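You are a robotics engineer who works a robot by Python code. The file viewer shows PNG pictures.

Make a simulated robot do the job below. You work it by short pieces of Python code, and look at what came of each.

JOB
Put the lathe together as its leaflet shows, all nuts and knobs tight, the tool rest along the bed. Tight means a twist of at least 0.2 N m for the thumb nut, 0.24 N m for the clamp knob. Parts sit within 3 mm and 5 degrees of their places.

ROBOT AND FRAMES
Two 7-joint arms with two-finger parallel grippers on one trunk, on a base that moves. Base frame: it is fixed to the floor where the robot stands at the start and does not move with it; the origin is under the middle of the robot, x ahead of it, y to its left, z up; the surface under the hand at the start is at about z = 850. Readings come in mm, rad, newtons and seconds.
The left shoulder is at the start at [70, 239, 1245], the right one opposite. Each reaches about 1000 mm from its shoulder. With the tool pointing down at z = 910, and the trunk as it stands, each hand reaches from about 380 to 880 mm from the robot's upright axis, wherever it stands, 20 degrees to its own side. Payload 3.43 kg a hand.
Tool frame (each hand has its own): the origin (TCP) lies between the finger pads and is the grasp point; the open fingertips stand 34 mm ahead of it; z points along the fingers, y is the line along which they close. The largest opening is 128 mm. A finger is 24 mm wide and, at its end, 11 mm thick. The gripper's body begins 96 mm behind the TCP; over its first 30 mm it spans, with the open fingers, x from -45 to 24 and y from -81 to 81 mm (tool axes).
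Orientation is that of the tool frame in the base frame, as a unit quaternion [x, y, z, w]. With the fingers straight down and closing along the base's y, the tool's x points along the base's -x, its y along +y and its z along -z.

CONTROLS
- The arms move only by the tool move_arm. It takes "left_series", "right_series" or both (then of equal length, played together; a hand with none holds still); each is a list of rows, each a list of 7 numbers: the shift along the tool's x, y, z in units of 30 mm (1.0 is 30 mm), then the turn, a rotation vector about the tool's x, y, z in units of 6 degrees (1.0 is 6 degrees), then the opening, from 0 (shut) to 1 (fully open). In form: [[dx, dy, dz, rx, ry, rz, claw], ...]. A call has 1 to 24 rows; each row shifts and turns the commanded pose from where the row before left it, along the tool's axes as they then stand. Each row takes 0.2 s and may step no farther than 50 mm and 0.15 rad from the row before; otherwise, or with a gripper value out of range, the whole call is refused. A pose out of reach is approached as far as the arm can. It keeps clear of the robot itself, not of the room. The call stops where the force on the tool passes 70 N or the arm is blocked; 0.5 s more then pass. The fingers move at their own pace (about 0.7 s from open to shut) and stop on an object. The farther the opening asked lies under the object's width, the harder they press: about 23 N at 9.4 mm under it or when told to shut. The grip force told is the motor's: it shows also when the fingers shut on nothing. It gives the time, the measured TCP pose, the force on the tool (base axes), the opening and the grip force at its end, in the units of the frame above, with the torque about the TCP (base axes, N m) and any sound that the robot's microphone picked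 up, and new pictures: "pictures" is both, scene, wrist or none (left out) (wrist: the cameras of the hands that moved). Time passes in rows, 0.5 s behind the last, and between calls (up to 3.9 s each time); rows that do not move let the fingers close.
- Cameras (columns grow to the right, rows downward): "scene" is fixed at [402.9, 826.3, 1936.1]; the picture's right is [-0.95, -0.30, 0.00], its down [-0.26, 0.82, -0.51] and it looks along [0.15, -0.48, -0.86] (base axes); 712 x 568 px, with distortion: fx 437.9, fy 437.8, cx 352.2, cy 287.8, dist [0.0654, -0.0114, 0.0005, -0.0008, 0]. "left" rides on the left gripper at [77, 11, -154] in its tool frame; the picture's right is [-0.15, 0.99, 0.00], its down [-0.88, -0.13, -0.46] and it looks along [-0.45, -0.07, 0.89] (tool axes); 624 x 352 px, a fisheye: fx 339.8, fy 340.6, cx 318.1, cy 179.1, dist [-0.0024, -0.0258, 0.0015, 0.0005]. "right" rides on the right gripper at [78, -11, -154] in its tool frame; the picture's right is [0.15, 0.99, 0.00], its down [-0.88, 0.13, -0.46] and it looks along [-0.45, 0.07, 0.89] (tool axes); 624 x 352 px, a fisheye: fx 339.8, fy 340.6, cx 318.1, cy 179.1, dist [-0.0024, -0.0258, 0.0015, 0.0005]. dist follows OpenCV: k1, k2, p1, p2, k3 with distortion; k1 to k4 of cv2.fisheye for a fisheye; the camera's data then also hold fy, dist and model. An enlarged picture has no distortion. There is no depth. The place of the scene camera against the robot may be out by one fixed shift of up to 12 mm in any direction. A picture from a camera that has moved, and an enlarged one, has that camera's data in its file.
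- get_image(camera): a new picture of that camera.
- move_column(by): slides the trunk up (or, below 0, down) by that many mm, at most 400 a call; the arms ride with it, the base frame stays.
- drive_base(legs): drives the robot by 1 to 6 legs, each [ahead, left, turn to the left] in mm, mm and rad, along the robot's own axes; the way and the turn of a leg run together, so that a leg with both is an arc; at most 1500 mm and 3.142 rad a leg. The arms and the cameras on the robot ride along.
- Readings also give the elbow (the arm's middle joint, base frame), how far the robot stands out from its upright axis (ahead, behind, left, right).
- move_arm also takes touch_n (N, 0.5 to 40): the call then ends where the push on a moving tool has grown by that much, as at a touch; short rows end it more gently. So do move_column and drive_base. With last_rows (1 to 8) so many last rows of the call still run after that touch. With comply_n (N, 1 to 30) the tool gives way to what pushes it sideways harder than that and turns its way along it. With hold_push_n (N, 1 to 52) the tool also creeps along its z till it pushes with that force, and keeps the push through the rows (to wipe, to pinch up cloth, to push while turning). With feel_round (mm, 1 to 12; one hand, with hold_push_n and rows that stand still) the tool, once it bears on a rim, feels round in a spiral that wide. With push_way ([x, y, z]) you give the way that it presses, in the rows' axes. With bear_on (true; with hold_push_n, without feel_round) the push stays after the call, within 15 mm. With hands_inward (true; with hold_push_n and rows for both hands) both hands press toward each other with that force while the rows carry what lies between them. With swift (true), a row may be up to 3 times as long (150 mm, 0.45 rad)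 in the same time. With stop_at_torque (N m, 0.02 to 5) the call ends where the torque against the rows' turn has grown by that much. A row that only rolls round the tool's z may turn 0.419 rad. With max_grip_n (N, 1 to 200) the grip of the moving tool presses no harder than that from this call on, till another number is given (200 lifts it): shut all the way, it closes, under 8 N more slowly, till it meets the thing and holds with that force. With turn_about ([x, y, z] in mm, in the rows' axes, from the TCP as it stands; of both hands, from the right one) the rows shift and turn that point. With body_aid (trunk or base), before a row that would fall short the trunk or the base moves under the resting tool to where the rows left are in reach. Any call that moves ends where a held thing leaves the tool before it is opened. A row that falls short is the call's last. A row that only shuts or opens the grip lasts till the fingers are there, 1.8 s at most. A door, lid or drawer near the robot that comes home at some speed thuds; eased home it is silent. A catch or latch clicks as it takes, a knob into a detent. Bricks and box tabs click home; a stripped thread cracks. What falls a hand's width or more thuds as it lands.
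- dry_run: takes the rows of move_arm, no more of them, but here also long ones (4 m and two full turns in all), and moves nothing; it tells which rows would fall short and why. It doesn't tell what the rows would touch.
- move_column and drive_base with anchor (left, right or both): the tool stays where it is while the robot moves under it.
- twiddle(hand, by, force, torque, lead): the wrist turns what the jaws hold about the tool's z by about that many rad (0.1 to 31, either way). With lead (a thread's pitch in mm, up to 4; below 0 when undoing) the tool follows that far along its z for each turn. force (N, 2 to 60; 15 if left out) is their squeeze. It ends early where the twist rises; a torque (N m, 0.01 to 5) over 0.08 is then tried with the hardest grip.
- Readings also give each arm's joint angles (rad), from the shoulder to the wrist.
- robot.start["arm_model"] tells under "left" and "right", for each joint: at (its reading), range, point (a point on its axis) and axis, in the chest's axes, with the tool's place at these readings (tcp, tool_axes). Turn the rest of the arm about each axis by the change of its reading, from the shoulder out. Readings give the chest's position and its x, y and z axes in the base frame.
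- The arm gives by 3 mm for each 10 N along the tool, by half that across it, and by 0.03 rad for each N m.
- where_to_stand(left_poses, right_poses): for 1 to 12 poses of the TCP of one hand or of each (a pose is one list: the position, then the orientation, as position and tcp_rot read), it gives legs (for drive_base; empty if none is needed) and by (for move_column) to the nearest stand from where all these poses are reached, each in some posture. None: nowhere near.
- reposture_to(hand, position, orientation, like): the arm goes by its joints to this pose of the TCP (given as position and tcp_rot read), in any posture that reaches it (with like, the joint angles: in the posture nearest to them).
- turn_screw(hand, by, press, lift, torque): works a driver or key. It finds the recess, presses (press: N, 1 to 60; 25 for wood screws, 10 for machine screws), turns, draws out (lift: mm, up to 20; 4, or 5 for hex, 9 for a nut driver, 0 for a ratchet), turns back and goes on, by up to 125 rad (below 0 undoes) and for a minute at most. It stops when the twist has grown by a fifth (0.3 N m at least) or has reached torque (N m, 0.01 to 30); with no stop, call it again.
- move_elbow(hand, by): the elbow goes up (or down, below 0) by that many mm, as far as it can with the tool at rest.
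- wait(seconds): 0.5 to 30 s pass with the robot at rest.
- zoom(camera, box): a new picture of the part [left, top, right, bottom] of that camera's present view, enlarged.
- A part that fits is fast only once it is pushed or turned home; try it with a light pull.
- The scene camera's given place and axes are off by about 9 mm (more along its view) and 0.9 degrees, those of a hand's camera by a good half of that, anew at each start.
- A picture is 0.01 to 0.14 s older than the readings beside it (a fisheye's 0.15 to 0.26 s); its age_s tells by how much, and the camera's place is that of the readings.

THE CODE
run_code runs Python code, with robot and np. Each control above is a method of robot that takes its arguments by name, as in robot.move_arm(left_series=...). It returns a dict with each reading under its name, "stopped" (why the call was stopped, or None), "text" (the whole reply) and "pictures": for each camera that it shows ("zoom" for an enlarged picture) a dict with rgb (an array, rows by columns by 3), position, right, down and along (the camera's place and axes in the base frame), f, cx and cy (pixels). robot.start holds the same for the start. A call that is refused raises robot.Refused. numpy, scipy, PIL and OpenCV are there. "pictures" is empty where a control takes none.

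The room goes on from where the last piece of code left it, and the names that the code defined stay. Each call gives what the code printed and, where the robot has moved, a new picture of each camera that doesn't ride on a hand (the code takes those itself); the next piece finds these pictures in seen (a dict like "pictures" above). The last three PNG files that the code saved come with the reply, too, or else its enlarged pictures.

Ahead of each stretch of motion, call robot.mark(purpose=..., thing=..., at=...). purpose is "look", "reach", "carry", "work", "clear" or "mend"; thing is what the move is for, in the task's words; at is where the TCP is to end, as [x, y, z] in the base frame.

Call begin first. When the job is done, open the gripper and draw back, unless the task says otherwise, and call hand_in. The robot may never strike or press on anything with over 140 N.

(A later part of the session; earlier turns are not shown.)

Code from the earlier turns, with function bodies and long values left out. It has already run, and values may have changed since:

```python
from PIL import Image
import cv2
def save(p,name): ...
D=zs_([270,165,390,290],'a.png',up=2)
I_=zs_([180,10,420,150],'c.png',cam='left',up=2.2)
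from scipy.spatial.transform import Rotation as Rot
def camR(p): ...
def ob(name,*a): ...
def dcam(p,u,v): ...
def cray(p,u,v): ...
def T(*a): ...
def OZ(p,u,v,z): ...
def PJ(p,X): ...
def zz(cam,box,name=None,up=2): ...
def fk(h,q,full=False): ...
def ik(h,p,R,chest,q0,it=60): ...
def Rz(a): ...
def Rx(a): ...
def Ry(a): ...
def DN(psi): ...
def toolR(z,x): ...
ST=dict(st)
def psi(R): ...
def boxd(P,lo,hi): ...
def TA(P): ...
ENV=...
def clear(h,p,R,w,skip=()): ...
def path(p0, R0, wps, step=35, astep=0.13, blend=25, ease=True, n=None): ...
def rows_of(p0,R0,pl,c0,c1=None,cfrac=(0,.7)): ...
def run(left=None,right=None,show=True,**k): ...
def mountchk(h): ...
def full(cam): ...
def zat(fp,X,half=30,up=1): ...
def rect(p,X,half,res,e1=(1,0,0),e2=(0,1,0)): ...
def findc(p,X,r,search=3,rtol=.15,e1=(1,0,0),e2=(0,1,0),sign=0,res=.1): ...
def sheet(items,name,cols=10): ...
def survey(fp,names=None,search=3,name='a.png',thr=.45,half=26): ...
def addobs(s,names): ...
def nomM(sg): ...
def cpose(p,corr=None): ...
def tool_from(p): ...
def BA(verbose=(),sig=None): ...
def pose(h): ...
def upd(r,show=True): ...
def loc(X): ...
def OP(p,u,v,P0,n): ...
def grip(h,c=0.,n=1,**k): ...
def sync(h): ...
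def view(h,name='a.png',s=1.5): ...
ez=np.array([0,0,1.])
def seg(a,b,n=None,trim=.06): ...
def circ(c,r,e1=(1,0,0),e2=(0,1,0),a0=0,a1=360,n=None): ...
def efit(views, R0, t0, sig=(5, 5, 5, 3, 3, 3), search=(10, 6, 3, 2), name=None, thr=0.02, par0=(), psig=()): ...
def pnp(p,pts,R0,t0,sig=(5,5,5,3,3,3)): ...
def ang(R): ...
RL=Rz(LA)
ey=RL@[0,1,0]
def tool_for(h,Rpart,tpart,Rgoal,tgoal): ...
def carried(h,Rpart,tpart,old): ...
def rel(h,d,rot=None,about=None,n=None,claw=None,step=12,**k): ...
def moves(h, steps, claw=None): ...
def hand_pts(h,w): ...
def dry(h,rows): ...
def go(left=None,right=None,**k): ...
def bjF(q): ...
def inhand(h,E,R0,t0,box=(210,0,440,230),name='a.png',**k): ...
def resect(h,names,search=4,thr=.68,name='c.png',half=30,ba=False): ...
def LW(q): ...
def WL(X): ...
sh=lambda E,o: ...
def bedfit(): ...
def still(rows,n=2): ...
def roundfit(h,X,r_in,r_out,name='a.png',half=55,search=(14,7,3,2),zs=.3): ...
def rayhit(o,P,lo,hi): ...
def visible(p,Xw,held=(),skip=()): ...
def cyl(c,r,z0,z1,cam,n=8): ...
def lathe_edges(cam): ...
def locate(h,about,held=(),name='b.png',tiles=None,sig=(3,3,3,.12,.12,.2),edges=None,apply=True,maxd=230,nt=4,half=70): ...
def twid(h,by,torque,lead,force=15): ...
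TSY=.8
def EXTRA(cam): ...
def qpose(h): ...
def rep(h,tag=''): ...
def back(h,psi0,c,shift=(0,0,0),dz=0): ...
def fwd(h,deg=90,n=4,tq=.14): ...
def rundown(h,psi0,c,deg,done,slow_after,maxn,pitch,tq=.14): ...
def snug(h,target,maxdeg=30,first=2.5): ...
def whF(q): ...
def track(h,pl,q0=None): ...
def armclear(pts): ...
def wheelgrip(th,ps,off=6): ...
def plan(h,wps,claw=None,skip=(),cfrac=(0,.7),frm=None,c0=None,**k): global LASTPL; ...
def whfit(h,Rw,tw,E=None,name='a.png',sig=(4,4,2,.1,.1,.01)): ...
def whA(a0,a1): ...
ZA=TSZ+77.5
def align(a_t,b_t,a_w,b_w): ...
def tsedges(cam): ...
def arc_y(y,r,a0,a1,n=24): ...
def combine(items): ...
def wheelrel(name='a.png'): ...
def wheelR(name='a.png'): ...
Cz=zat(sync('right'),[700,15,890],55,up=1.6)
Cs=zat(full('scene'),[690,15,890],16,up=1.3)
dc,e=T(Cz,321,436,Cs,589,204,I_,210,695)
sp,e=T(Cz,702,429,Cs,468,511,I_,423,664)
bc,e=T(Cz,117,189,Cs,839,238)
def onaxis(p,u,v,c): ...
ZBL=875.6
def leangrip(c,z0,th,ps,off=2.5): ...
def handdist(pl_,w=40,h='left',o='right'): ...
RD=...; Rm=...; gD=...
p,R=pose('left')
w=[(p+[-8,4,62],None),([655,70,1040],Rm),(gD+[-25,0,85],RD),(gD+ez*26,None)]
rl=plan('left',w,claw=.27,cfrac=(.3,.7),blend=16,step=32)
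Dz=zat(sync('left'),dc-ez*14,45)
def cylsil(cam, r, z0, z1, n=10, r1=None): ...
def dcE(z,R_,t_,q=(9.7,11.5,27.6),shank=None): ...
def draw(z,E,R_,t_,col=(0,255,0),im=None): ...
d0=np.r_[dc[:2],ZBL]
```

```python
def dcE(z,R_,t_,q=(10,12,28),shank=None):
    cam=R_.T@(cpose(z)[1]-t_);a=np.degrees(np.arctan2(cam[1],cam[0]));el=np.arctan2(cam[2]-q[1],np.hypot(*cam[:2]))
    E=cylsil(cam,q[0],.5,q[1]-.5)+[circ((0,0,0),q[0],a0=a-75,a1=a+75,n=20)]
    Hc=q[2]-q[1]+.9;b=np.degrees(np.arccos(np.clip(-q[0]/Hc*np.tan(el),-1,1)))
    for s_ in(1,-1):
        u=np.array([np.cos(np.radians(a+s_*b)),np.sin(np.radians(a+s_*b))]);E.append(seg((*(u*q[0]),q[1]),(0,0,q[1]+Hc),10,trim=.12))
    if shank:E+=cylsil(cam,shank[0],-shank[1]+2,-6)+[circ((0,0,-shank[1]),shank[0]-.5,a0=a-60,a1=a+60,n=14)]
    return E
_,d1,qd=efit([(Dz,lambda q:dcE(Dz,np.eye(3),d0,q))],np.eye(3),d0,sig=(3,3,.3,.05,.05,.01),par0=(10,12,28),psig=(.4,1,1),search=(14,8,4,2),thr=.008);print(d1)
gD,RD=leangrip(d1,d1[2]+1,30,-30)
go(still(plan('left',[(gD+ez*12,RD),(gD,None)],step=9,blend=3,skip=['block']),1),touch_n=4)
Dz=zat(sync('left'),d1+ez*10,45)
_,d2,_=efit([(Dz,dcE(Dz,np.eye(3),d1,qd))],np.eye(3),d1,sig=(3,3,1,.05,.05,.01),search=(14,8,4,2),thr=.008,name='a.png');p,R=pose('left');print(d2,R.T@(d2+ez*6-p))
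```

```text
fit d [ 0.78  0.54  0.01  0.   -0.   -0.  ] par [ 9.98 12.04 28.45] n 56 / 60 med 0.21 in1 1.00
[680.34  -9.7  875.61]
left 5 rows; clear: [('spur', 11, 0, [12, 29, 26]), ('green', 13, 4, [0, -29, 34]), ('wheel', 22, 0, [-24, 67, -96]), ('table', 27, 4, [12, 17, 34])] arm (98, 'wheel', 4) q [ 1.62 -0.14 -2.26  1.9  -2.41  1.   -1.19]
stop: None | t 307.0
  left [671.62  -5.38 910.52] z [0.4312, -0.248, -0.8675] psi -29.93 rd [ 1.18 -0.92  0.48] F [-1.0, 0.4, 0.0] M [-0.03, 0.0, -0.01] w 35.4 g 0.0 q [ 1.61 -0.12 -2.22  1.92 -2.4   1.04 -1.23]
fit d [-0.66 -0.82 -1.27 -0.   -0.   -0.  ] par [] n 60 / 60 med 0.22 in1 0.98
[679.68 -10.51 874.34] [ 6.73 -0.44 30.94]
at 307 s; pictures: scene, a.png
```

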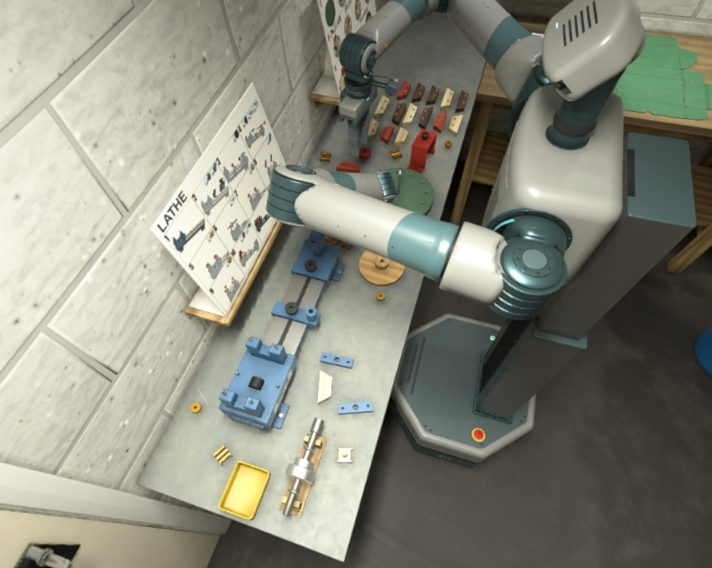

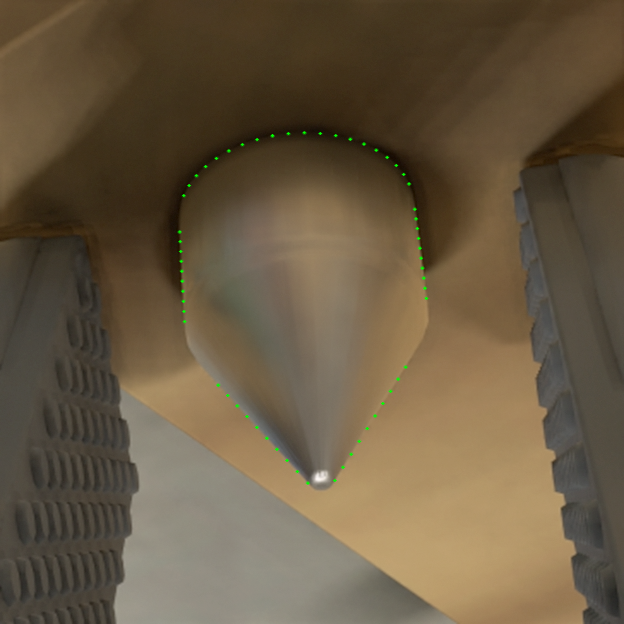

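```python
grip('left',n=2);old=pose('left')
robot.mark(purpose='carry',thing='dead centre',at=(old[0]+ez*45).tolist())
run(left=still(moves('left',[ez*3,ez*6,ez*9,ez*11,ez*10,ez*5]),1))
Rd_,td_=carried('left',np.eye(3),d2,old)
Dz=zat(sync('left'),td_,60);save(Dz,'b.png')
Rd_,td_,q2=efit([(Dz,lambda q:dcE(Dz,Rd_,td_,qd,shank=q))],Rd_,td_,sig=(2,2,1,3,3,.01),par0=(6,24),psig=(.5,4),search=(16,8,4,2),thr=.008,name='a.png');p,R=pose('left');print(R.T@(td_-p),R.T@Rd_[:,2],Rd_[:,2])
```

```text
stop: None | t 307.8
  left [671.21  -5.77 910.59] z [0.4302, -0.247, -0.8683] psi -29.93 rd [ 1.29 -0.93  0.51] F [0.1, 0.7, 0.9] M [-0.02, 0.0, 0.01] w 19.0 g 23.4 q [ 1.61 -0.12 -2.22  1.92 -2.4   1.04 -1.23]
   left_mean force: [-0.2, 0.09, 0.02] / right_mean force: [0.05, 0.36, 0.15]
stop: None | t 309.4
  left [672.9   -6.01 955.44] z [0.4293, -0.2465, -0.8689] psi -29.84 rd [0.1  0.51 0.16] F [-0.2, 0.0, -1.7] M [0.0, 0.02, 0.04] w 19.0 g 22.7 q [ 1.69 -0.1  -2.16  1.97 -2.32  1.05 -1.25]
Traceback (most recent call last):
  File "code30", line 19, in efit
    X,Tn,_,_=W(x,e);uv=PP(p,X);tg=PP(p,X+Tn*.1)-uv;tg/=np.linalg.norm(tg,axis=1)[:,None];nm=np.c_[-tg[:,1],tg[:,0]]
             ~^^^^^
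  File "code30", line 13, in W
    if callable(e):e=e(x[6:])
                     ~^^^^^^^
  File "code89", line 6, in <lambda>
    Rd_,td_,q2=efit([(Dz,lambda q:dcE(Dz,Rd_,td_,qd,shank=q))],Rd_,td_,sig=(2,2,1,3,3,.01),par0=(6,24),psig=(.5,4),search=(16,8,4,2),thr=.008,name='a.png');p,R=pose('left');print(R.T@(td_-p),R.T@Rd_[:,2],Rd_[:,2])
                                  ~~~^^^^^^^^^^^^^^^^^^^^^^^
  File "code88", line 7, in dcE
    if shank:E+=cylsil(cam,shank[0],-shank[1]+2,-6)+[circ((0,0,-shank[1]),shank[0]-.5,a0=a-60,a1=a+60,n=14)]
       ^^^^^
ValueError: The truth value of an array with more than one element is ambiguous. Use a.any() or a.all()
at 309 s; pictures: scene, b.png
```

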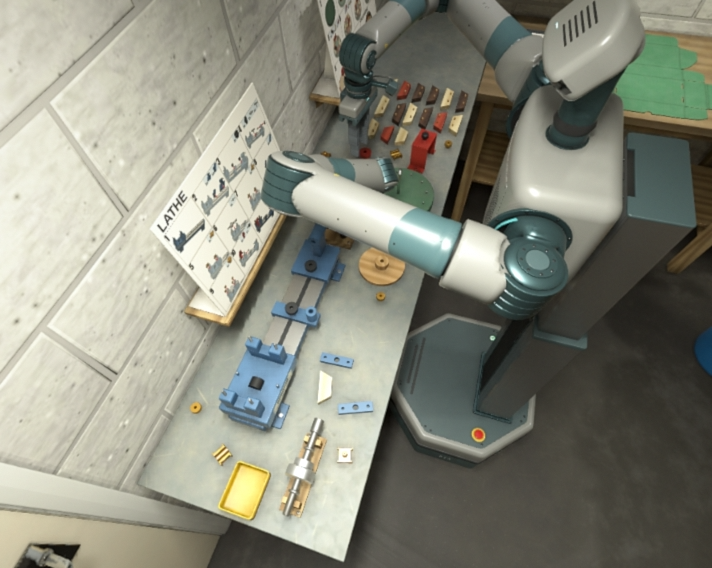

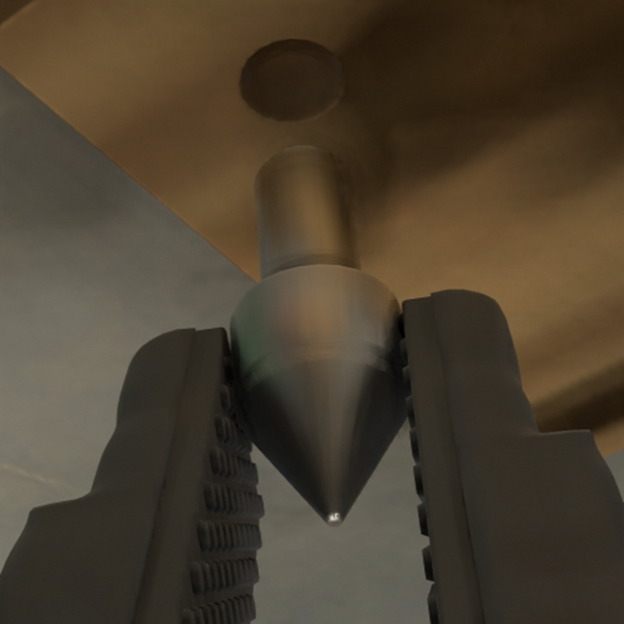

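```python
_dcE=dcE
def dcE(z,R_,t_,q=(10,12,28),shank=None):return _dcE(z,R_,t_,q,None if shank is None else list(shank))
Rd_,td_,q2=efit([(Dz,lambda q:dcE(Dz,Rd_,td_,qd,shank=q))],Rd_,td_,sig=(2,2,1,1,1,.01),par0=(6,24),psig=(.5,4),search=(16,8,4,2),thr=.008);p,R=pose('left');print(R.T@(td_-p),R.T@Rd_[:,2],Rd_[:,2])
d_t=R.T@(td_-p);Rd_t=R.T@Rd_
rho=np.radians(12);Rp=align(Rd_t[:,2],[1,0,0],ey,RL@[-np.sin(rho),0,np.cos(rho)]);YB=TSY-40.3
pp=LW([0,YB+q2[1]+6,ZA])-Rp@d_t;print(pp,Rp[:,2])
Rm=R@Rot.from_rotvec(Rot.from_matrix(R.T@Rp).as_rotvec()*.45).as_matrix()
w=[(p+[-25,15,45],None),([640,110,1035],Rm),(pp+[-40,25,22],R@Rot.from_rotvec(Rot.from_matrix(R.T@Rp).as_rotvec()*.92).as_matrix()),(pp+[0,14,0],Rp),(pp,None)]
rl=plan('left',w,blend=12,step=30);print(dry('left',rl),handdist(LASTPL))
print([round(min(boxd(TA([p_+R_@(d_t-Rd_t[:,2]*k) for k in(0,12,24)]),*ENV[n]).min() for n in('barrel','wheel','knobT','tshaft'))) for p_,R_ in LASTPL])
```

```text
fit d [ 0.11 -0.23 -0.05 -0.19 -0.02 -0.  ] par [ 5.88 24.18] n 91 / 94 med 0.24 in1 0.95
[ 9.4  -0.05 36.44] [-0.49  0.   -0.87] [0. 0. 1.]
[ 718.6   243.58 1008.45] [ 0.08 -0.87 -0.48]
left 22 rows; clear: [('barrel', 16, 15, [-12, -21, 34]), ('wheel', 17, 12, [-12, -21, 34]), ('shelf', 23, 21, [-24, -67, -96]), ('s1', 26, 20, [0, 0, -236])] arm (35, 's1', 20) q [ 1.26  0.95 -1.72  1.94 -0.87  0.44 -1.43]
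True [69, 79, 88, 89, 96, 100, 110, 123, 138, 151, 165, 181, 197, 215, 233, 253, 273, 293, 312, 315, 309, 300]
[109, 98, 88, 80, 73, 66, 61, 58, 55, 55, 53, 49, 46, 48, 48, 43, 42, 40, 40, 25, 16, 7]
at 309 s; pictures: scene
```

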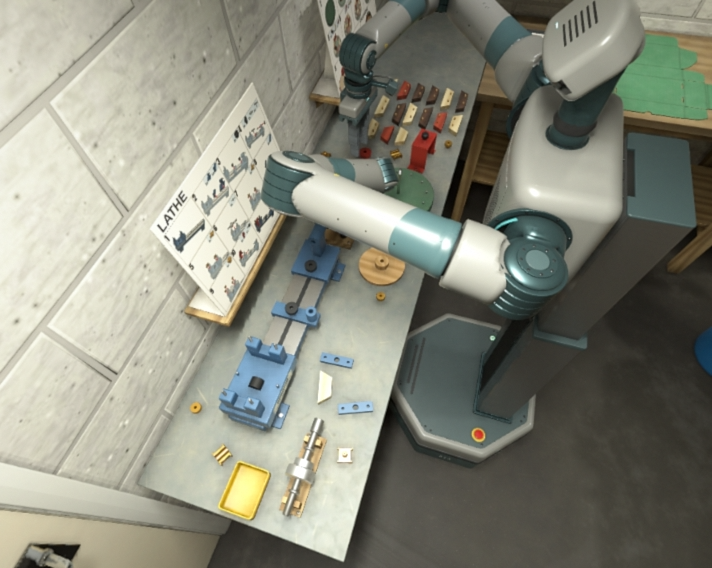

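```python
robot.mark(purpose='carry',thing='dead centre',at=pp.tolist())
go(still(rl,1));print(ST['left_elbow'])
import io,contextlib
def quiet(f,*a,**k):
    with contextlib.redirect_stdout(io.StringIO()):return f(*a,**k)
ob_=np.array([0,YB,ZA])
def dcrel(name='a.png',shank=True):
    p,R=pose('left');Rd_,td_=R@Rd_t,p+R@d_t
    zl=zat(sync('left'),LW(ob_)+ey*8,62);zr=zat(sync('right'),LW(ob_)+ey*5,24)
    EL=sh(tsedges(WL(cpose(zl)[1]))[:2]+[arc_y(YB,17,-20,200,40),arc_y(YB,6.4,10,170,16)],ob_)
    ER=sh(tsedges(WL(cpose(zr)[1]))[:2]+[arc_y(YB,17,40,180,30)],ob_)
    _,bL,_=quiet(efit,[(zl,EL)],RL,LW(ob_),sig=(3,3,3,.1,.1,.1),search=(16,8,4,2));_,bR,_=quiet(efit,[(zr,ER)],RL,LW(ob_),sig=(3,3,3,.1,.1,.1),search=(16,8,4,2))
    E1=dcE(zl,Rd_,td_,qd,q2 if shank else None);Ra,cL,_=quiet(efit,[(zl,E1)],Rd_,td_,sig=(.5,.5,.5,1.5,1.5,.01),search=(8,4,2),thr=.008)
    cam=Ra.T@(cpose(zr)[1]-cL);E2=cylsil(cam,10,.5,11.5)+[circ((0,0,0),10,n=40)]+(cylsil(cam,q2[0],-q2[1]+2,-2)+[circ((0,0,-q2[1]),q2[0]-.8,n=20)] if shank else [])
    Rb,cR,_=quiet(efit,[(zr,E2)],Ra,cL+(bR-bL),sig=(3,3,3,.5,.5,.01),search=(14,8,4,2),thr=.008)
    d=combine([(zl,cL,cL-bL),(zr,cR,cR-bR)]);a=RL.T@Ra[:,2];print('shoulder - bore',RL.T@(cL-bL),RL.T@(cR-bR),d,'axis',a.round(3).tolist(),'shank end',d-a*q2[1])
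    Image.fromarray(np.hstack([draw(zl,E1,Ra,cL,(255,0,0),draw(zl,EL,RL,bL)),draw(zr,E2,Rb,cR,(255,0,0),draw(zr,ER,RL,bR))])).save(name);return d,a
d,a=dcrel()
```

```text
stop: None | t 315.1
  left [ 719.22  243.23 1008.11] z [0.0761, -0.8701, -0.4869] psi 88.15 rd [-0.12 -1.13  0.09] F [-0.2, -0.8, -1.1] M [0.01, 0.02, -0.01] w 19.0 g 23.3 q [ 1.24  0.95 -1.7   1.93 -0.89  0.45 -1.43]
[510.2, 707.0, 1237.5]
shoulder - bore [-1.32 32.11  0.59] [-1.36 31.34  0.48] [-1.21 31.72  0.19] axis [0.007, 1.0, 0.007] shank end [-1.39  7.55  0.02]
at 315 s; pictures: scene, a.png
```

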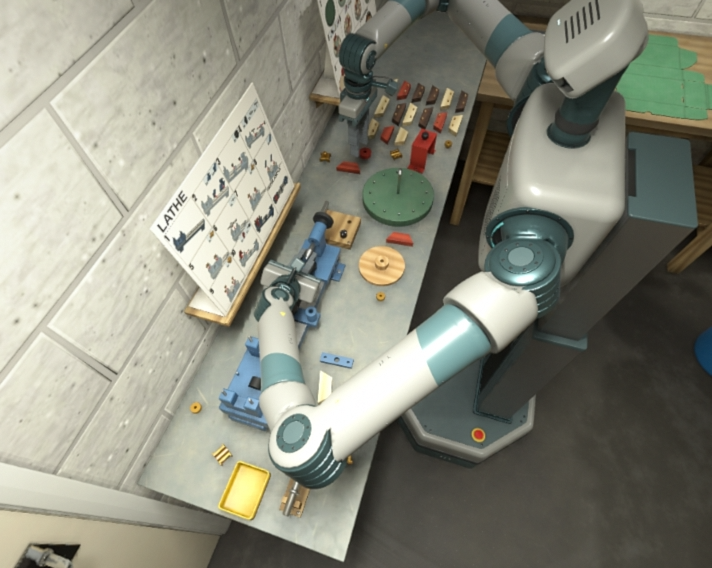

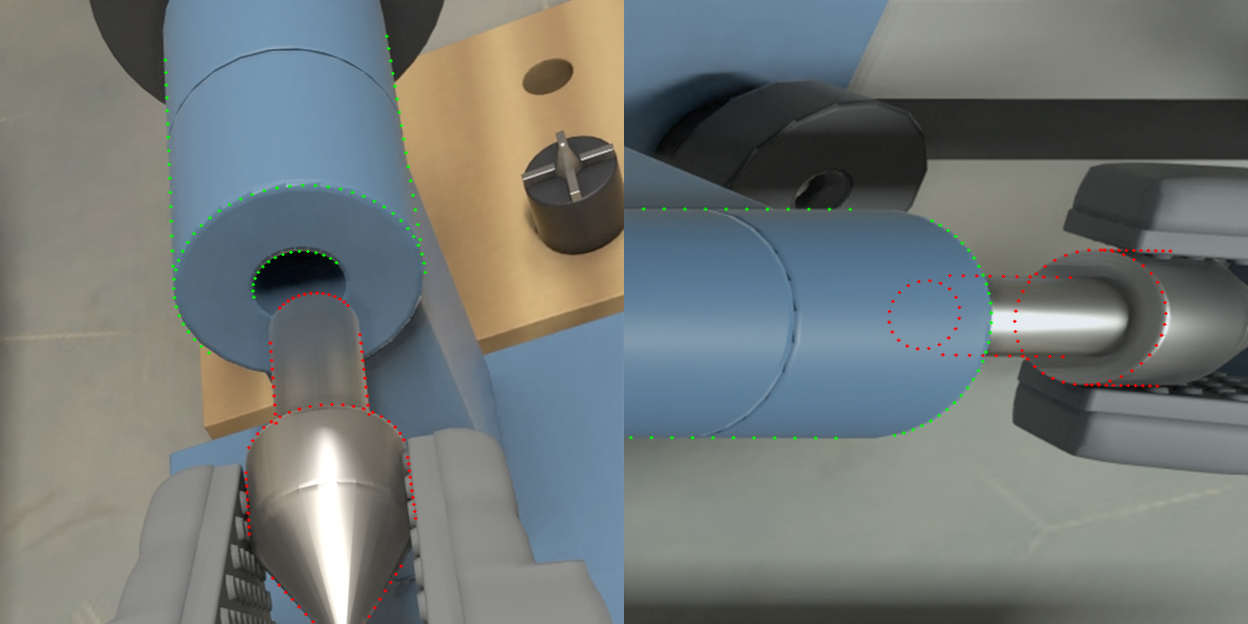

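```python
run(left=still(moves('left',[RL@[1.1,-3,0],RL@[.2,-2.5,0]]),1),show=False)
d,a=dcrel()
```

```text
shoulder - bore [-0.15 27.79  0.31] [ 0.28 27.66 -0.54] [ 0.07 27.29 -0.23] axis [0.006, 1.0, 0.003] shank end [-0.07  3.11 -0.29]
at 316 s; pictures: scene, a.png
```

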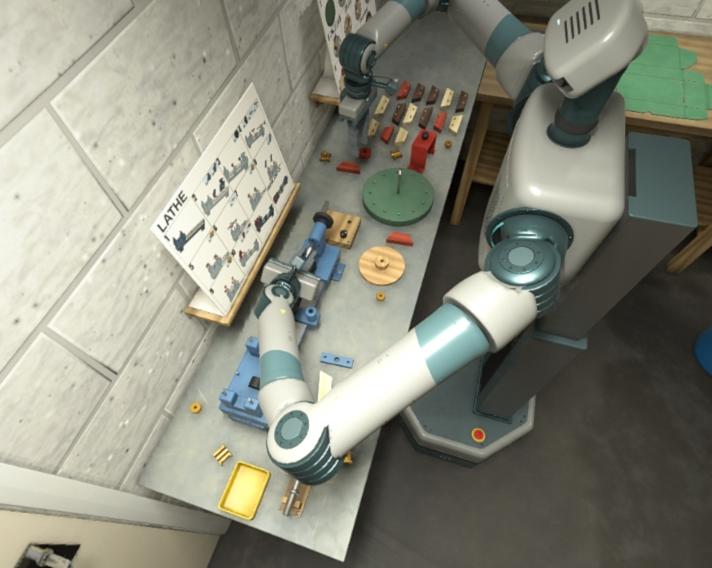

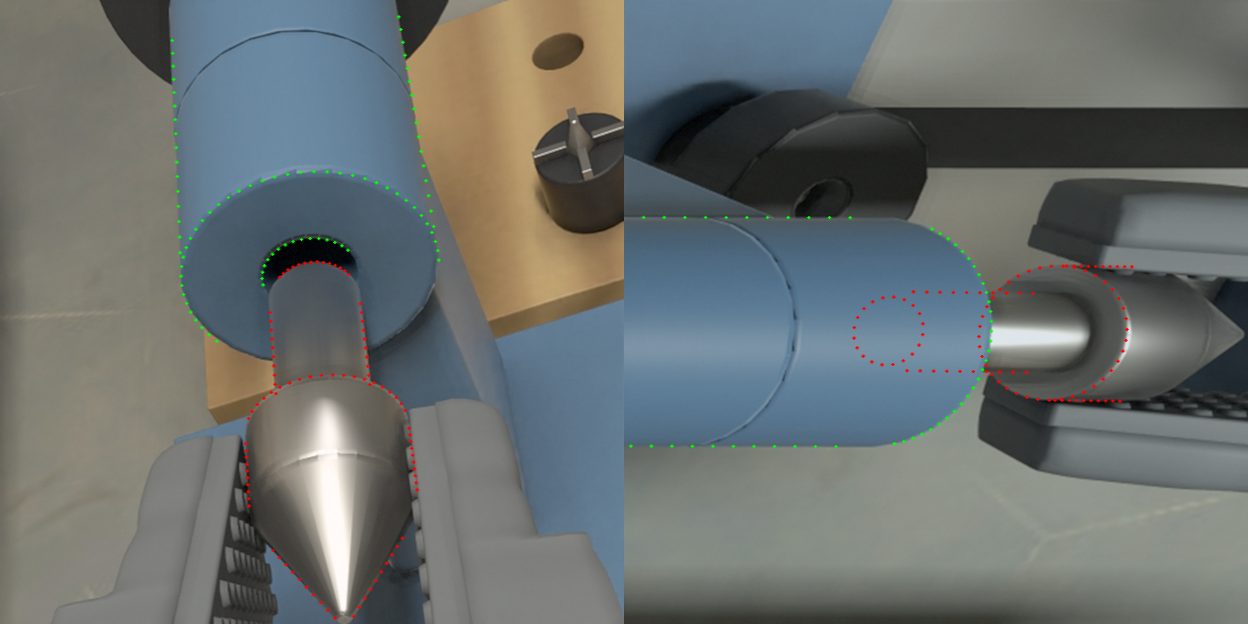

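```python
robot.mark(purpose='work',thing='dead centre',at=(pose('left')[0]-ey*28).tolist())
run(left=moves('left',[RL@[0,-1.5,.15]]+[-ey*2]*3+[-ey*3.2]*6+[-ey*2]*3),touch_n=7)
d,a=dcrel(shank=False)
```

```text
stop: stopped in row 13 (left hand): the force on the tool changed by as much as was asked; the commanded pose now lies on the row's line, as far along as the tool got | t 319.0
  left [ 718.69  213.84 1008.14] z [0.0776, -0.8691, -0.4884] psi 88.23 rd [ 0.81 -2.64  0.66] F [0.3, 3.5, 0.9] M [0.01, 0.03, 0.01] w 19.0 g 23.6 q [ 1.3   0.88 -1.78  1.94 -0.94  0.37 -1.35]
shoulder - bore [0.1  0.2  0.54] [ 1.43 -0.81  0.09] [ 0.9  -0.67 -0.15] axis [0.004, 1.0, -0.009] shank end [  0.8  -24.84   0.05]
at 319 s; pictures: scene, a.png
```

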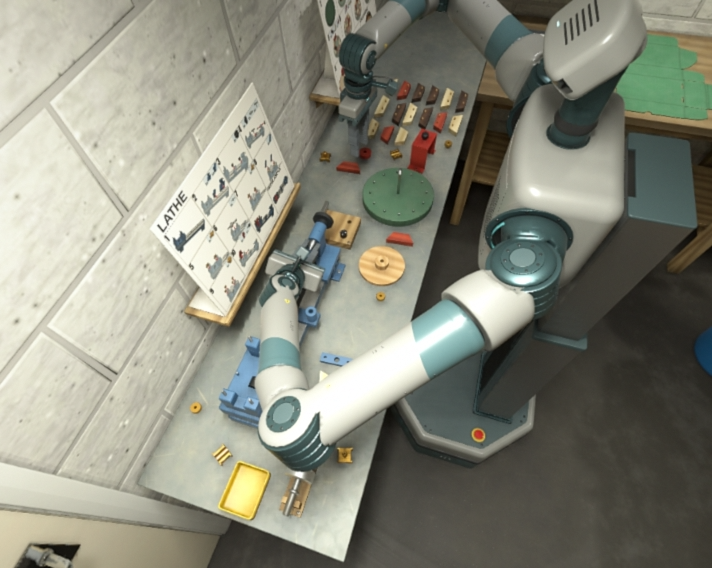

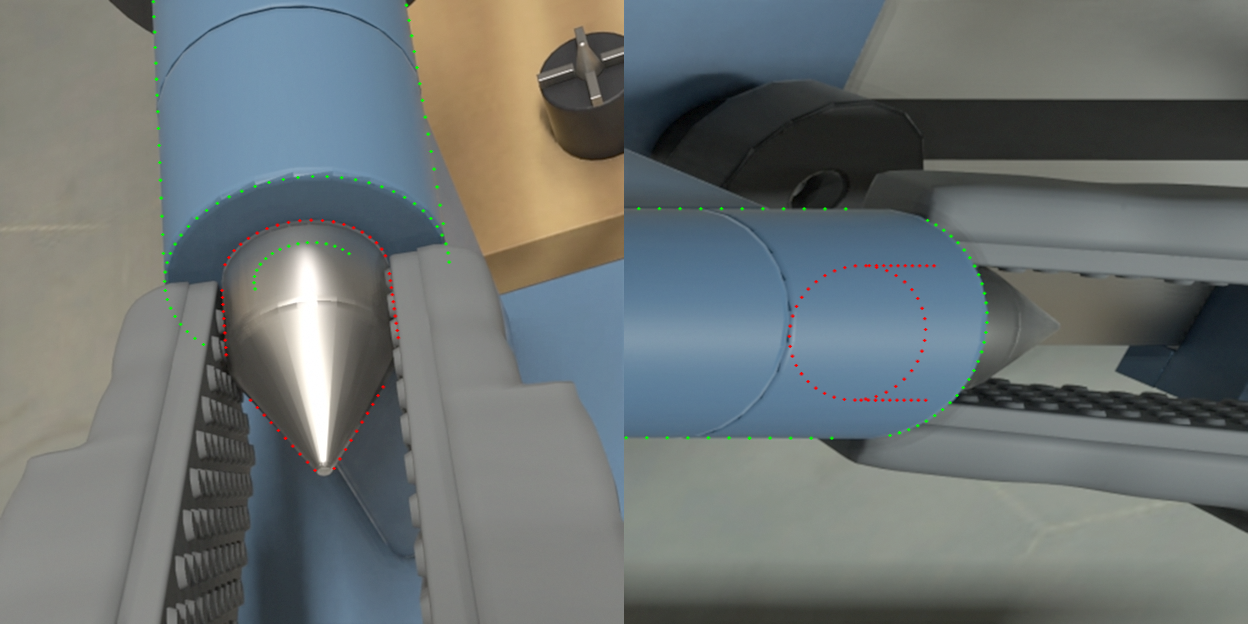

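```python
run(left=still(moves('left',[-ey*2]*3),1))
run(left=still(moves('left',[ey*2.2]*5),2))
d,a=dcrel(shank=False)
```

```text
stop: None | t 320.2
  left [ 718.58  213.77 1008.04] z [0.0796, -0.8692, -0.488] psi 88.42 rd [ 0.82 -2.67  0.76] F [0.4, 12.6, -0.9] M [0.2, 0.0, 0.02] w 19.0 g 23.2 q [ 1.3   0.88 -1.78  1.95 -0.94  0.36 -1.34]
stop: None | t 321.6
  left [ 718.81  215.84 1008.28] z [0.0781, -0.8723, -0.4826] psi 88.36 rd [-0.51 -0.44 -0.18] F [0.1, 0.3, -0.5] M [0.03, 0.01, -0.01] w 19.0 g 23.4 q [ 1.28  0.89 -1.76  1.94 -0.93  0.38 -1.36]
   left_mean force: [0.5, -0.15, -0.59] / right_mean force: [0.01, -0.35, 0.14]
shoulder - bore [-0.34  2.55  0.88] [-5.16 13.33 13.55] [-4.32 13.73 12.72] axis [0.002, 1.0, -0.017] shank end [ -4.38 -10.44  13.13]
at 322 s; pictures: scene, a.png
```

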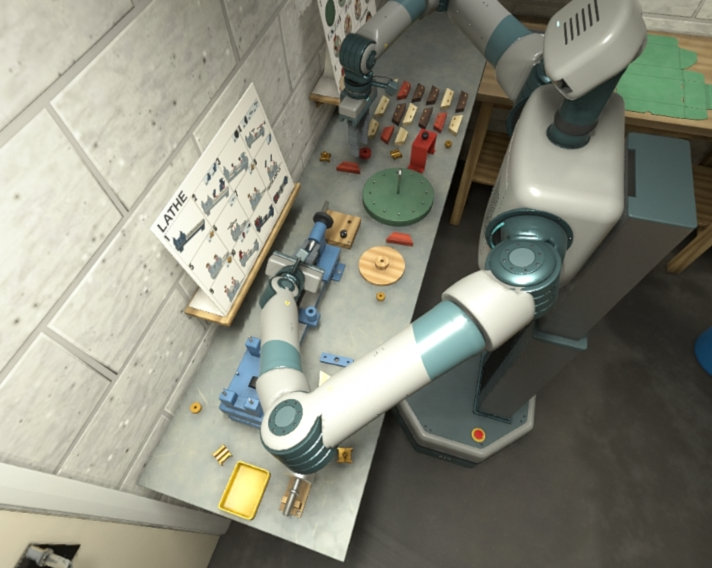

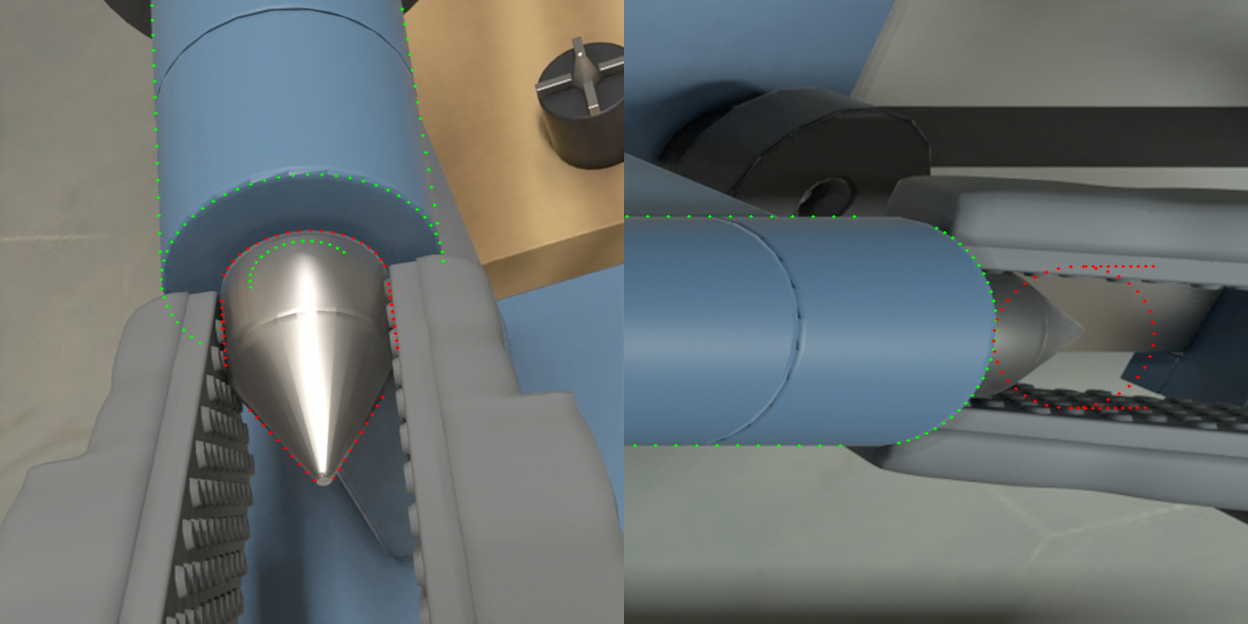

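```python
run(left=moves('left',[-ey*2.4]*6)+moves('left',[ey*3]*3)+moves('left',[ey*0]))
d,a=dcrel(shank=False)
```

```text
stop: None | t 323.7
  left [ 719.88  212.06 1007.86] z [0.0776, -0.8716, -0.484] psi 88.37 rd [-1.18 -0.56  0.24] F [-1.2, 6.9, 0.5] M [0.08, 0.0, 0.02] w 19.0 g 22.8 q [ 1.29  0.89 -1.76  1.94 -0.94  0.37 -1.35]
shoulder - bore [ 0.21 -0.06  0.38] [ 0.15 -0.97 -0.59] [ 0.32 -0.89 -0.57] axis [0.004, 1.0, -0.013] shank end [  0.22 -25.06  -0.26]
at 324 s; pictures: scene, a.png
```

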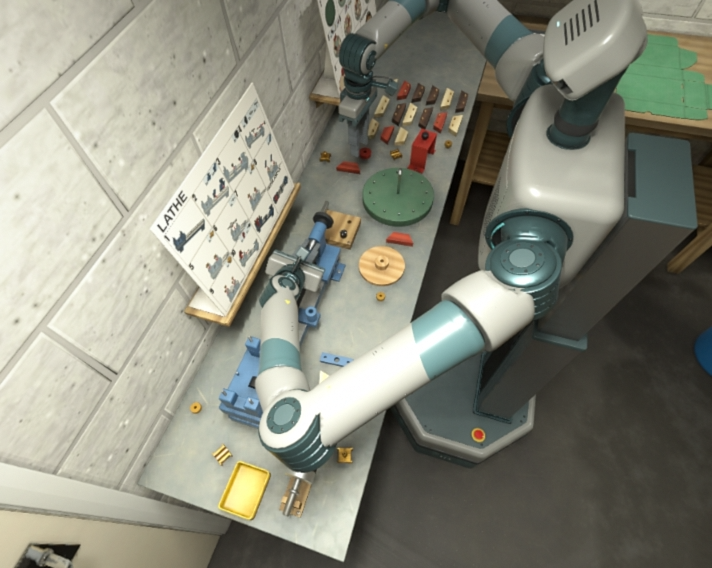

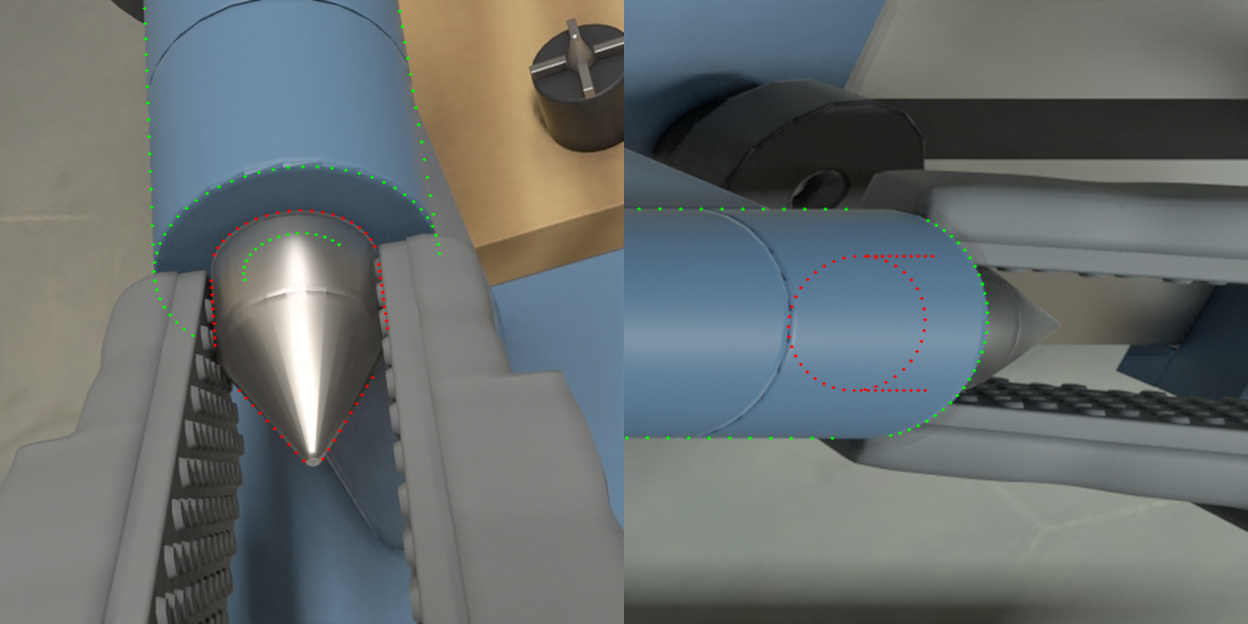

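```python
ENV['dcen']=([705,193,988],[725,222,1009])
Rz_=zat(sync('right'),[759,15,905],62,up=1.6);Image.fromarray((255*(Rz_['rgb']/255.)**.75).astype(np.uint8)).resize((998,998),Image.BICUBIC).save('a.png')
SC=full('scene');Lz=zat(SC,[768,724,860],14,up=1.3);Image.fromarray(Lz['rgb']).resize((926,742),Image.BICUBIC).save('b.png')
def boxE(lo,hi,cam,n=None):
    # visible edges of a box, cam in the part's axes
    lo,hi=np.array(lo,float),np.array(hi,float);E=[]
    vis=lambda ax,s:(cam[ax]>hi[ax]) if s else (cam[ax]<lo[ax])
    for ax in range(3):
        a,b=[i for i in range(3) if i!=ax]
        for sa in(0,1):
            for sb in(0,1):
                if vis(a,sa) or vis(b,sb):
                    p0=lo.copy();p0[a]=(hi if sa else lo)[a];p0[b]=(hi if sb else lo)[b];p1=p0.copy();p1[ax]=hi[ax];E.append(seg(p0,p1,n or (24 if hi[ax]-lo[ax]>40 else 6),trim=.12))
    return E
def restE(z,R_,t_,q):return boxE((-q[0],-q[1],-q[2]),(q[0],q[1],0),R_.T@(cpose(z)[1]-t_))
r0=np.array([757.5,15.5,920.]);Rr0=Rz(-1.3)
Rrs,trs,qr=efit([(z,(lambda z:lambda q:restE(z,Rr0,r0,q))(z)) for z in(Rz_,I_,D)],Rr0,r0,sig=(4,4,4,.1,.1,3),par0=(5,50,12),psig=(1,2,2),search=(12,8,4,2),name='c.png');print(trs,ang(Rrs))
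```

```text
fit d [-0.32 -0.35  1.48  0.02  0.    0.09] par [ 4.96 49.63 13.5 ] n 300 / 324 med 0.26 in1 0.91
[757.17  15.15 921.48] [ 0.02  0.   -1.21]
at 324 s; pictures: a.png, b.png, c.png
```

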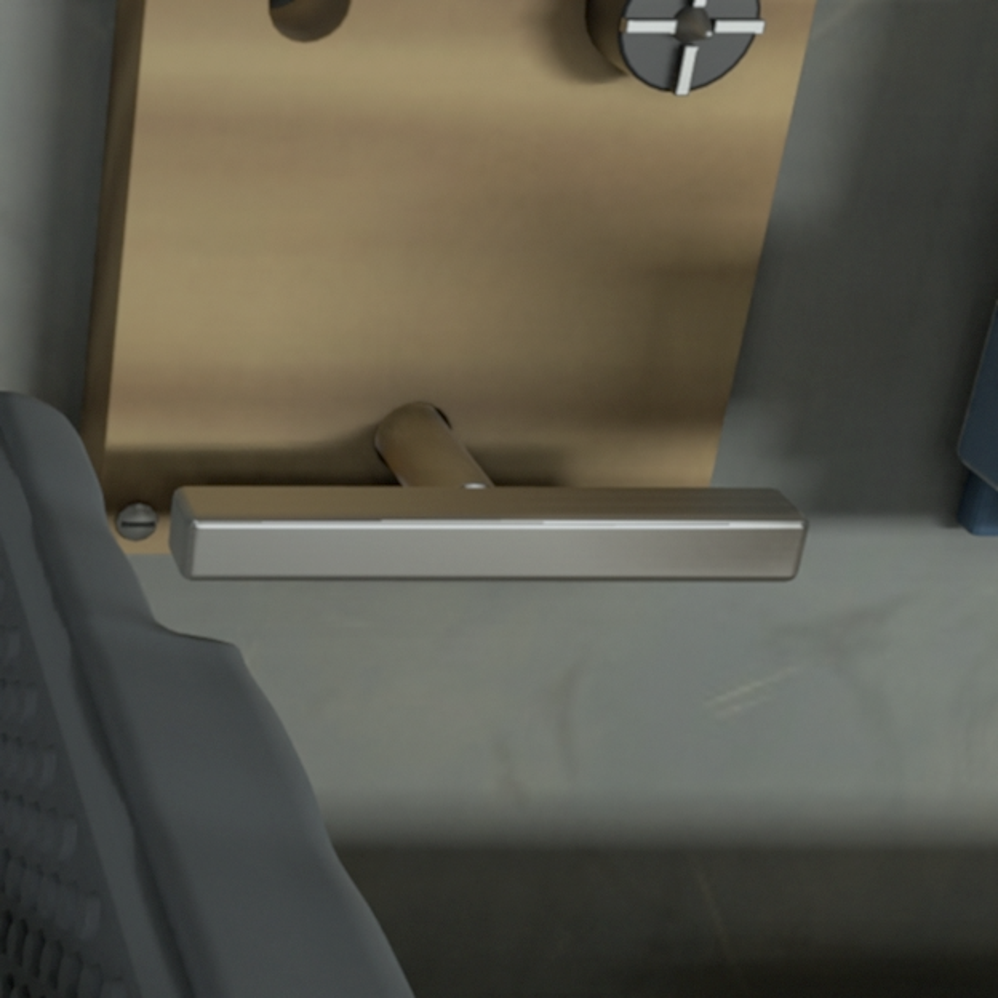

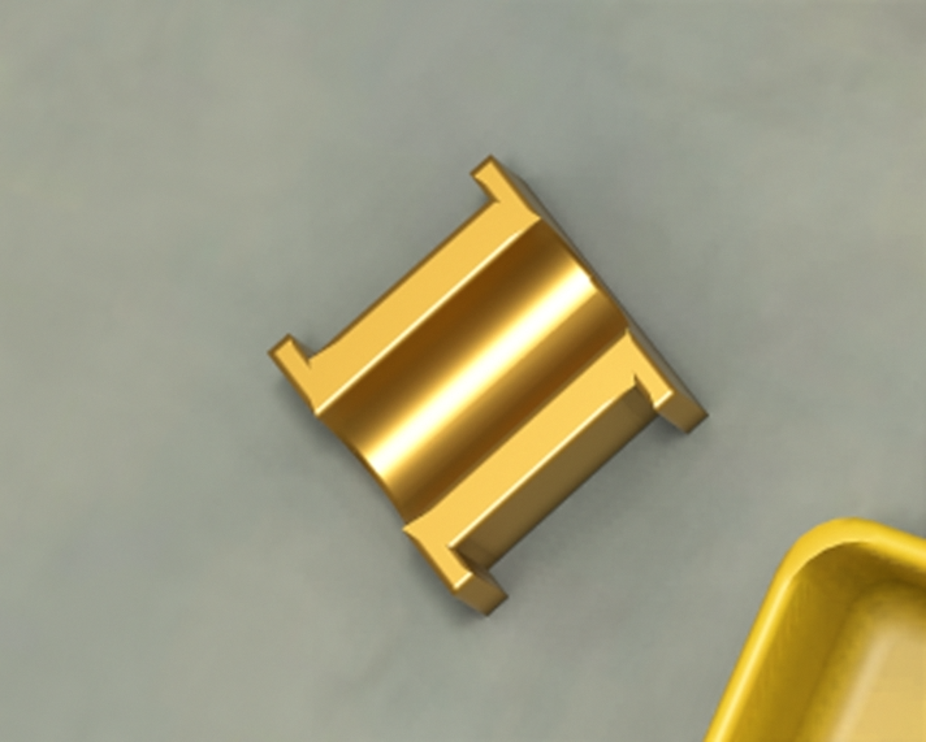

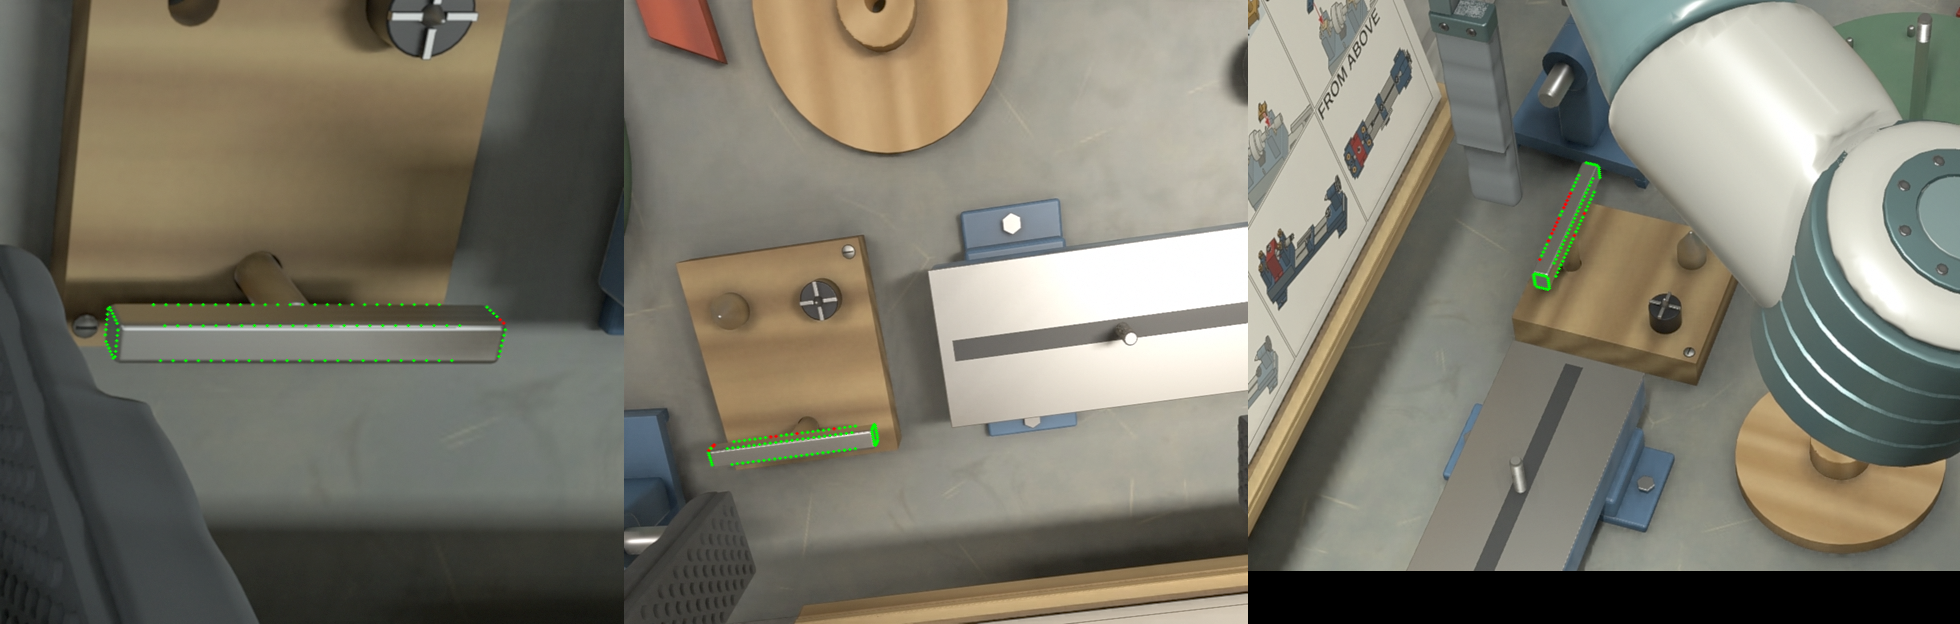

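```python
c4=np.array([OZ(Lz,*uv,864.5) for uv in((268,353),(490,155),(673,393),(455,590))]);lb1=c4.mean(0);ax=(c4[1]+c4[2]-c4[0]-c4[3])/2
yawL1=np.degrees(np.arctan2(-ax[0],ax[1]));print(lb1,np.linalg.norm(ax),np.linalg.norm(c4[0]-c4[3]),yawL1)
RR=Rz(-1.2)@Rx(12)@DN(-90);gR=trs-ez*11-RR@[0,0,34];print(RR[:,2],gR)
print([(n,round(v[0])) for n,v in sorted(clear('right',gR,RR,26).items(),key=lambda x:x[1][0])[:5]])
p,R=pose('left');yl=(yawL1+90)%180-90;print(yl)
Rm=R@Rot.from_rotvec(Rot.from_matrix(R.T@DN(yl)).as_rotvec()*.35).as_matrix()
rl=plan('left',[(p+RL@[0,14,12],None),(p+[-8,40,70],None),([712,380,1115],Rm),([755,575,1100],DN(yl))],claw=.38,c0=.26,cfrac=(.3,.8),blend=14,step=36,astep=.14)
rr=plan('right',[([725,-50,1050],Rz(-1.2)@Rx(8)@DN(-70)),(gR+[0,-12,70],RR),(gR+[0,-4,24],None)],claw=.21,blend=14,n=len(rl))
print(dry('left',rl),dry('right',rr))
```

```text
[767.79 723.37 864.5 ] 30.154014278499123 35.449673020767776 150.78376883298944
[ 0.    0.21 -0.98] [757.03   8.09 943.73]
[('rest', 5), ('shelf', 12), ('leaf', 29), ('block', 32), ('spur', 43)]
-29.216231167010562
left 19 rows; clear: [('dcen', 2, 0, [-12, 17, 34]), ('barrel', 13, 0, [12, -17, 34]), ('shelf', 21, 0, [-24, -67, -96]), ('s4', 27, 18, [12, 36, 34])] arm (56, 's1', 0) q [ 1.65  1.13 -1.64  1.78 -1.54  1.56 -3.  ]
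right 19 rows; clear: [('rest', 12, 18, [-12, 13, 34]), ('shelf', 19, 18, [24, 67, -96]), ('leaf', 32, 18, [24, 67, -96])] arm (64, 'leaf', 18) q [ 1.44  0.66 -1.74  1.83 -1.66  1.16 -0.38]
True True
at 324 s; pictures: scene
```

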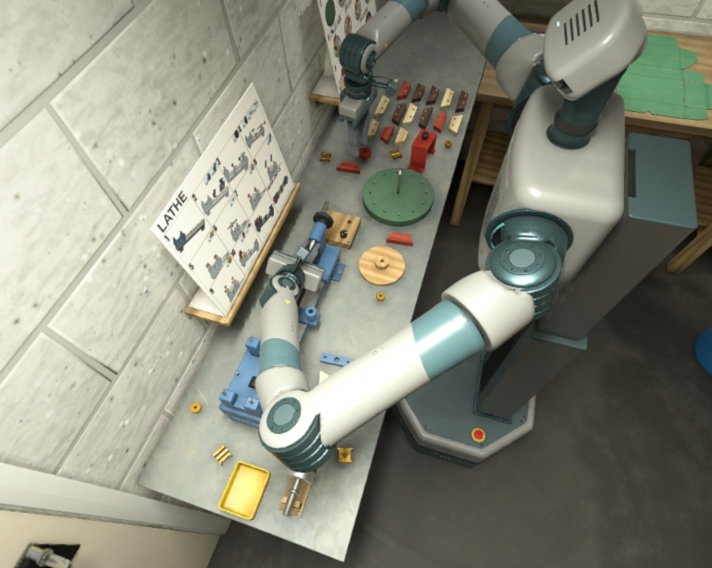

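```python
robot.mark(purpose='clear',thing='dead centre',at=(p+[-8,40,70]).tolist())
run(left=[[0,0,0,0,0,0,.27]],show=False);p,R=pose('left');yl=yawL1
rl=plan('left',[(p+RL@[0,14,12],None),(p+[-10,40,70],None),([700,370,1115],Rx(-25)@DN(95)),([715,500,1110],DN(120)),([740,575,1100],DN(135))],claw=.38,cfrac=(.3,.8),blend=14,step=36,astep=.14)
rr=plan('right',[([725,-50,1050],Rz(-1.2)@Rx(8)@DN(-70)),(gR+[0,-12,70],RR),(gR+[0,-4,24],None)],claw=.21,blend=14,n=len(rl))
robot.mark(purpose='reach',thing='tool rest',at=gR.tolist())
go(still(rl,1),still(rr,1))
Rz2=zat(sync('right'),trs,105)
Rr2,tr2,_=efit([(Rz2,restE(Rz2,Rrs,trs,qr))],Rrs,trs,sig=(4,4,1,.1,.1,3),search=(14,8,4,2),name='a.png');p,R=pose('right');print(tr2,ang(Rr2),R.T@(tr2-p))
```

```text
left 16 rows; clear: [('dcen', 3, 0, [-12, 17, 34]), ('barrel', 11, 0, [12, 17, 34]), ('shelf', 23, 0, [-24, -67, -96]), ('tcol', 28, 0, [0, 17, 34])] arm (57, 's1', 0) q [ 2.12  1.07 -2.3   1.83 -1.37  1.28 -0.15]
right 16 rows; clear: [('rest', 12, 15, [-12, 13, 34]), ('shelf', 19, 15, [24, 67, -96]), ('leaf', 32, 15, [24, 67, -96])] arm (64, 'leaf', 15) q [ 1.44  0.66 -1.74  1.84 -1.66  1.17 -0.38]
stop: None | t 330.0
  left [ 739.59  574.84 1100.86] z [-0.0008, 0.0025, -1.0] psi 135.08 rd [ 1.91 -1.14  0.64] F [0.7, 0.2, 0.0] M [0.04, -0.04, 0.02] w 48.3 g 0.0 q [ 2.    1.11 -2.12  1.83 -1.43  1.37 -0.12]
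  right [757.32   5.   968.89] z [0.0049, 0.2068, -0.9784] psi -91.39 rd [ 0.18 -0.7  -2.29] F [0.1, -0.5, -0.5] M [0.01, -0.01, 0.03] w 26.9 g 0.0 q [ 1.44  0.67 -1.73  1.84 -1.66  1.17 -0.38]
fit d [ 0.11  0.09 -0.25  0.01 -0.   -0.16] par [] n 95 / 96 med 0.61 in1 0.75
[757.29  15.24 921.23] [ 0.02 -0.   -1.37] [ 0.15 -0.28 48.75]
at 330 s; pictures: scene, a.png
```

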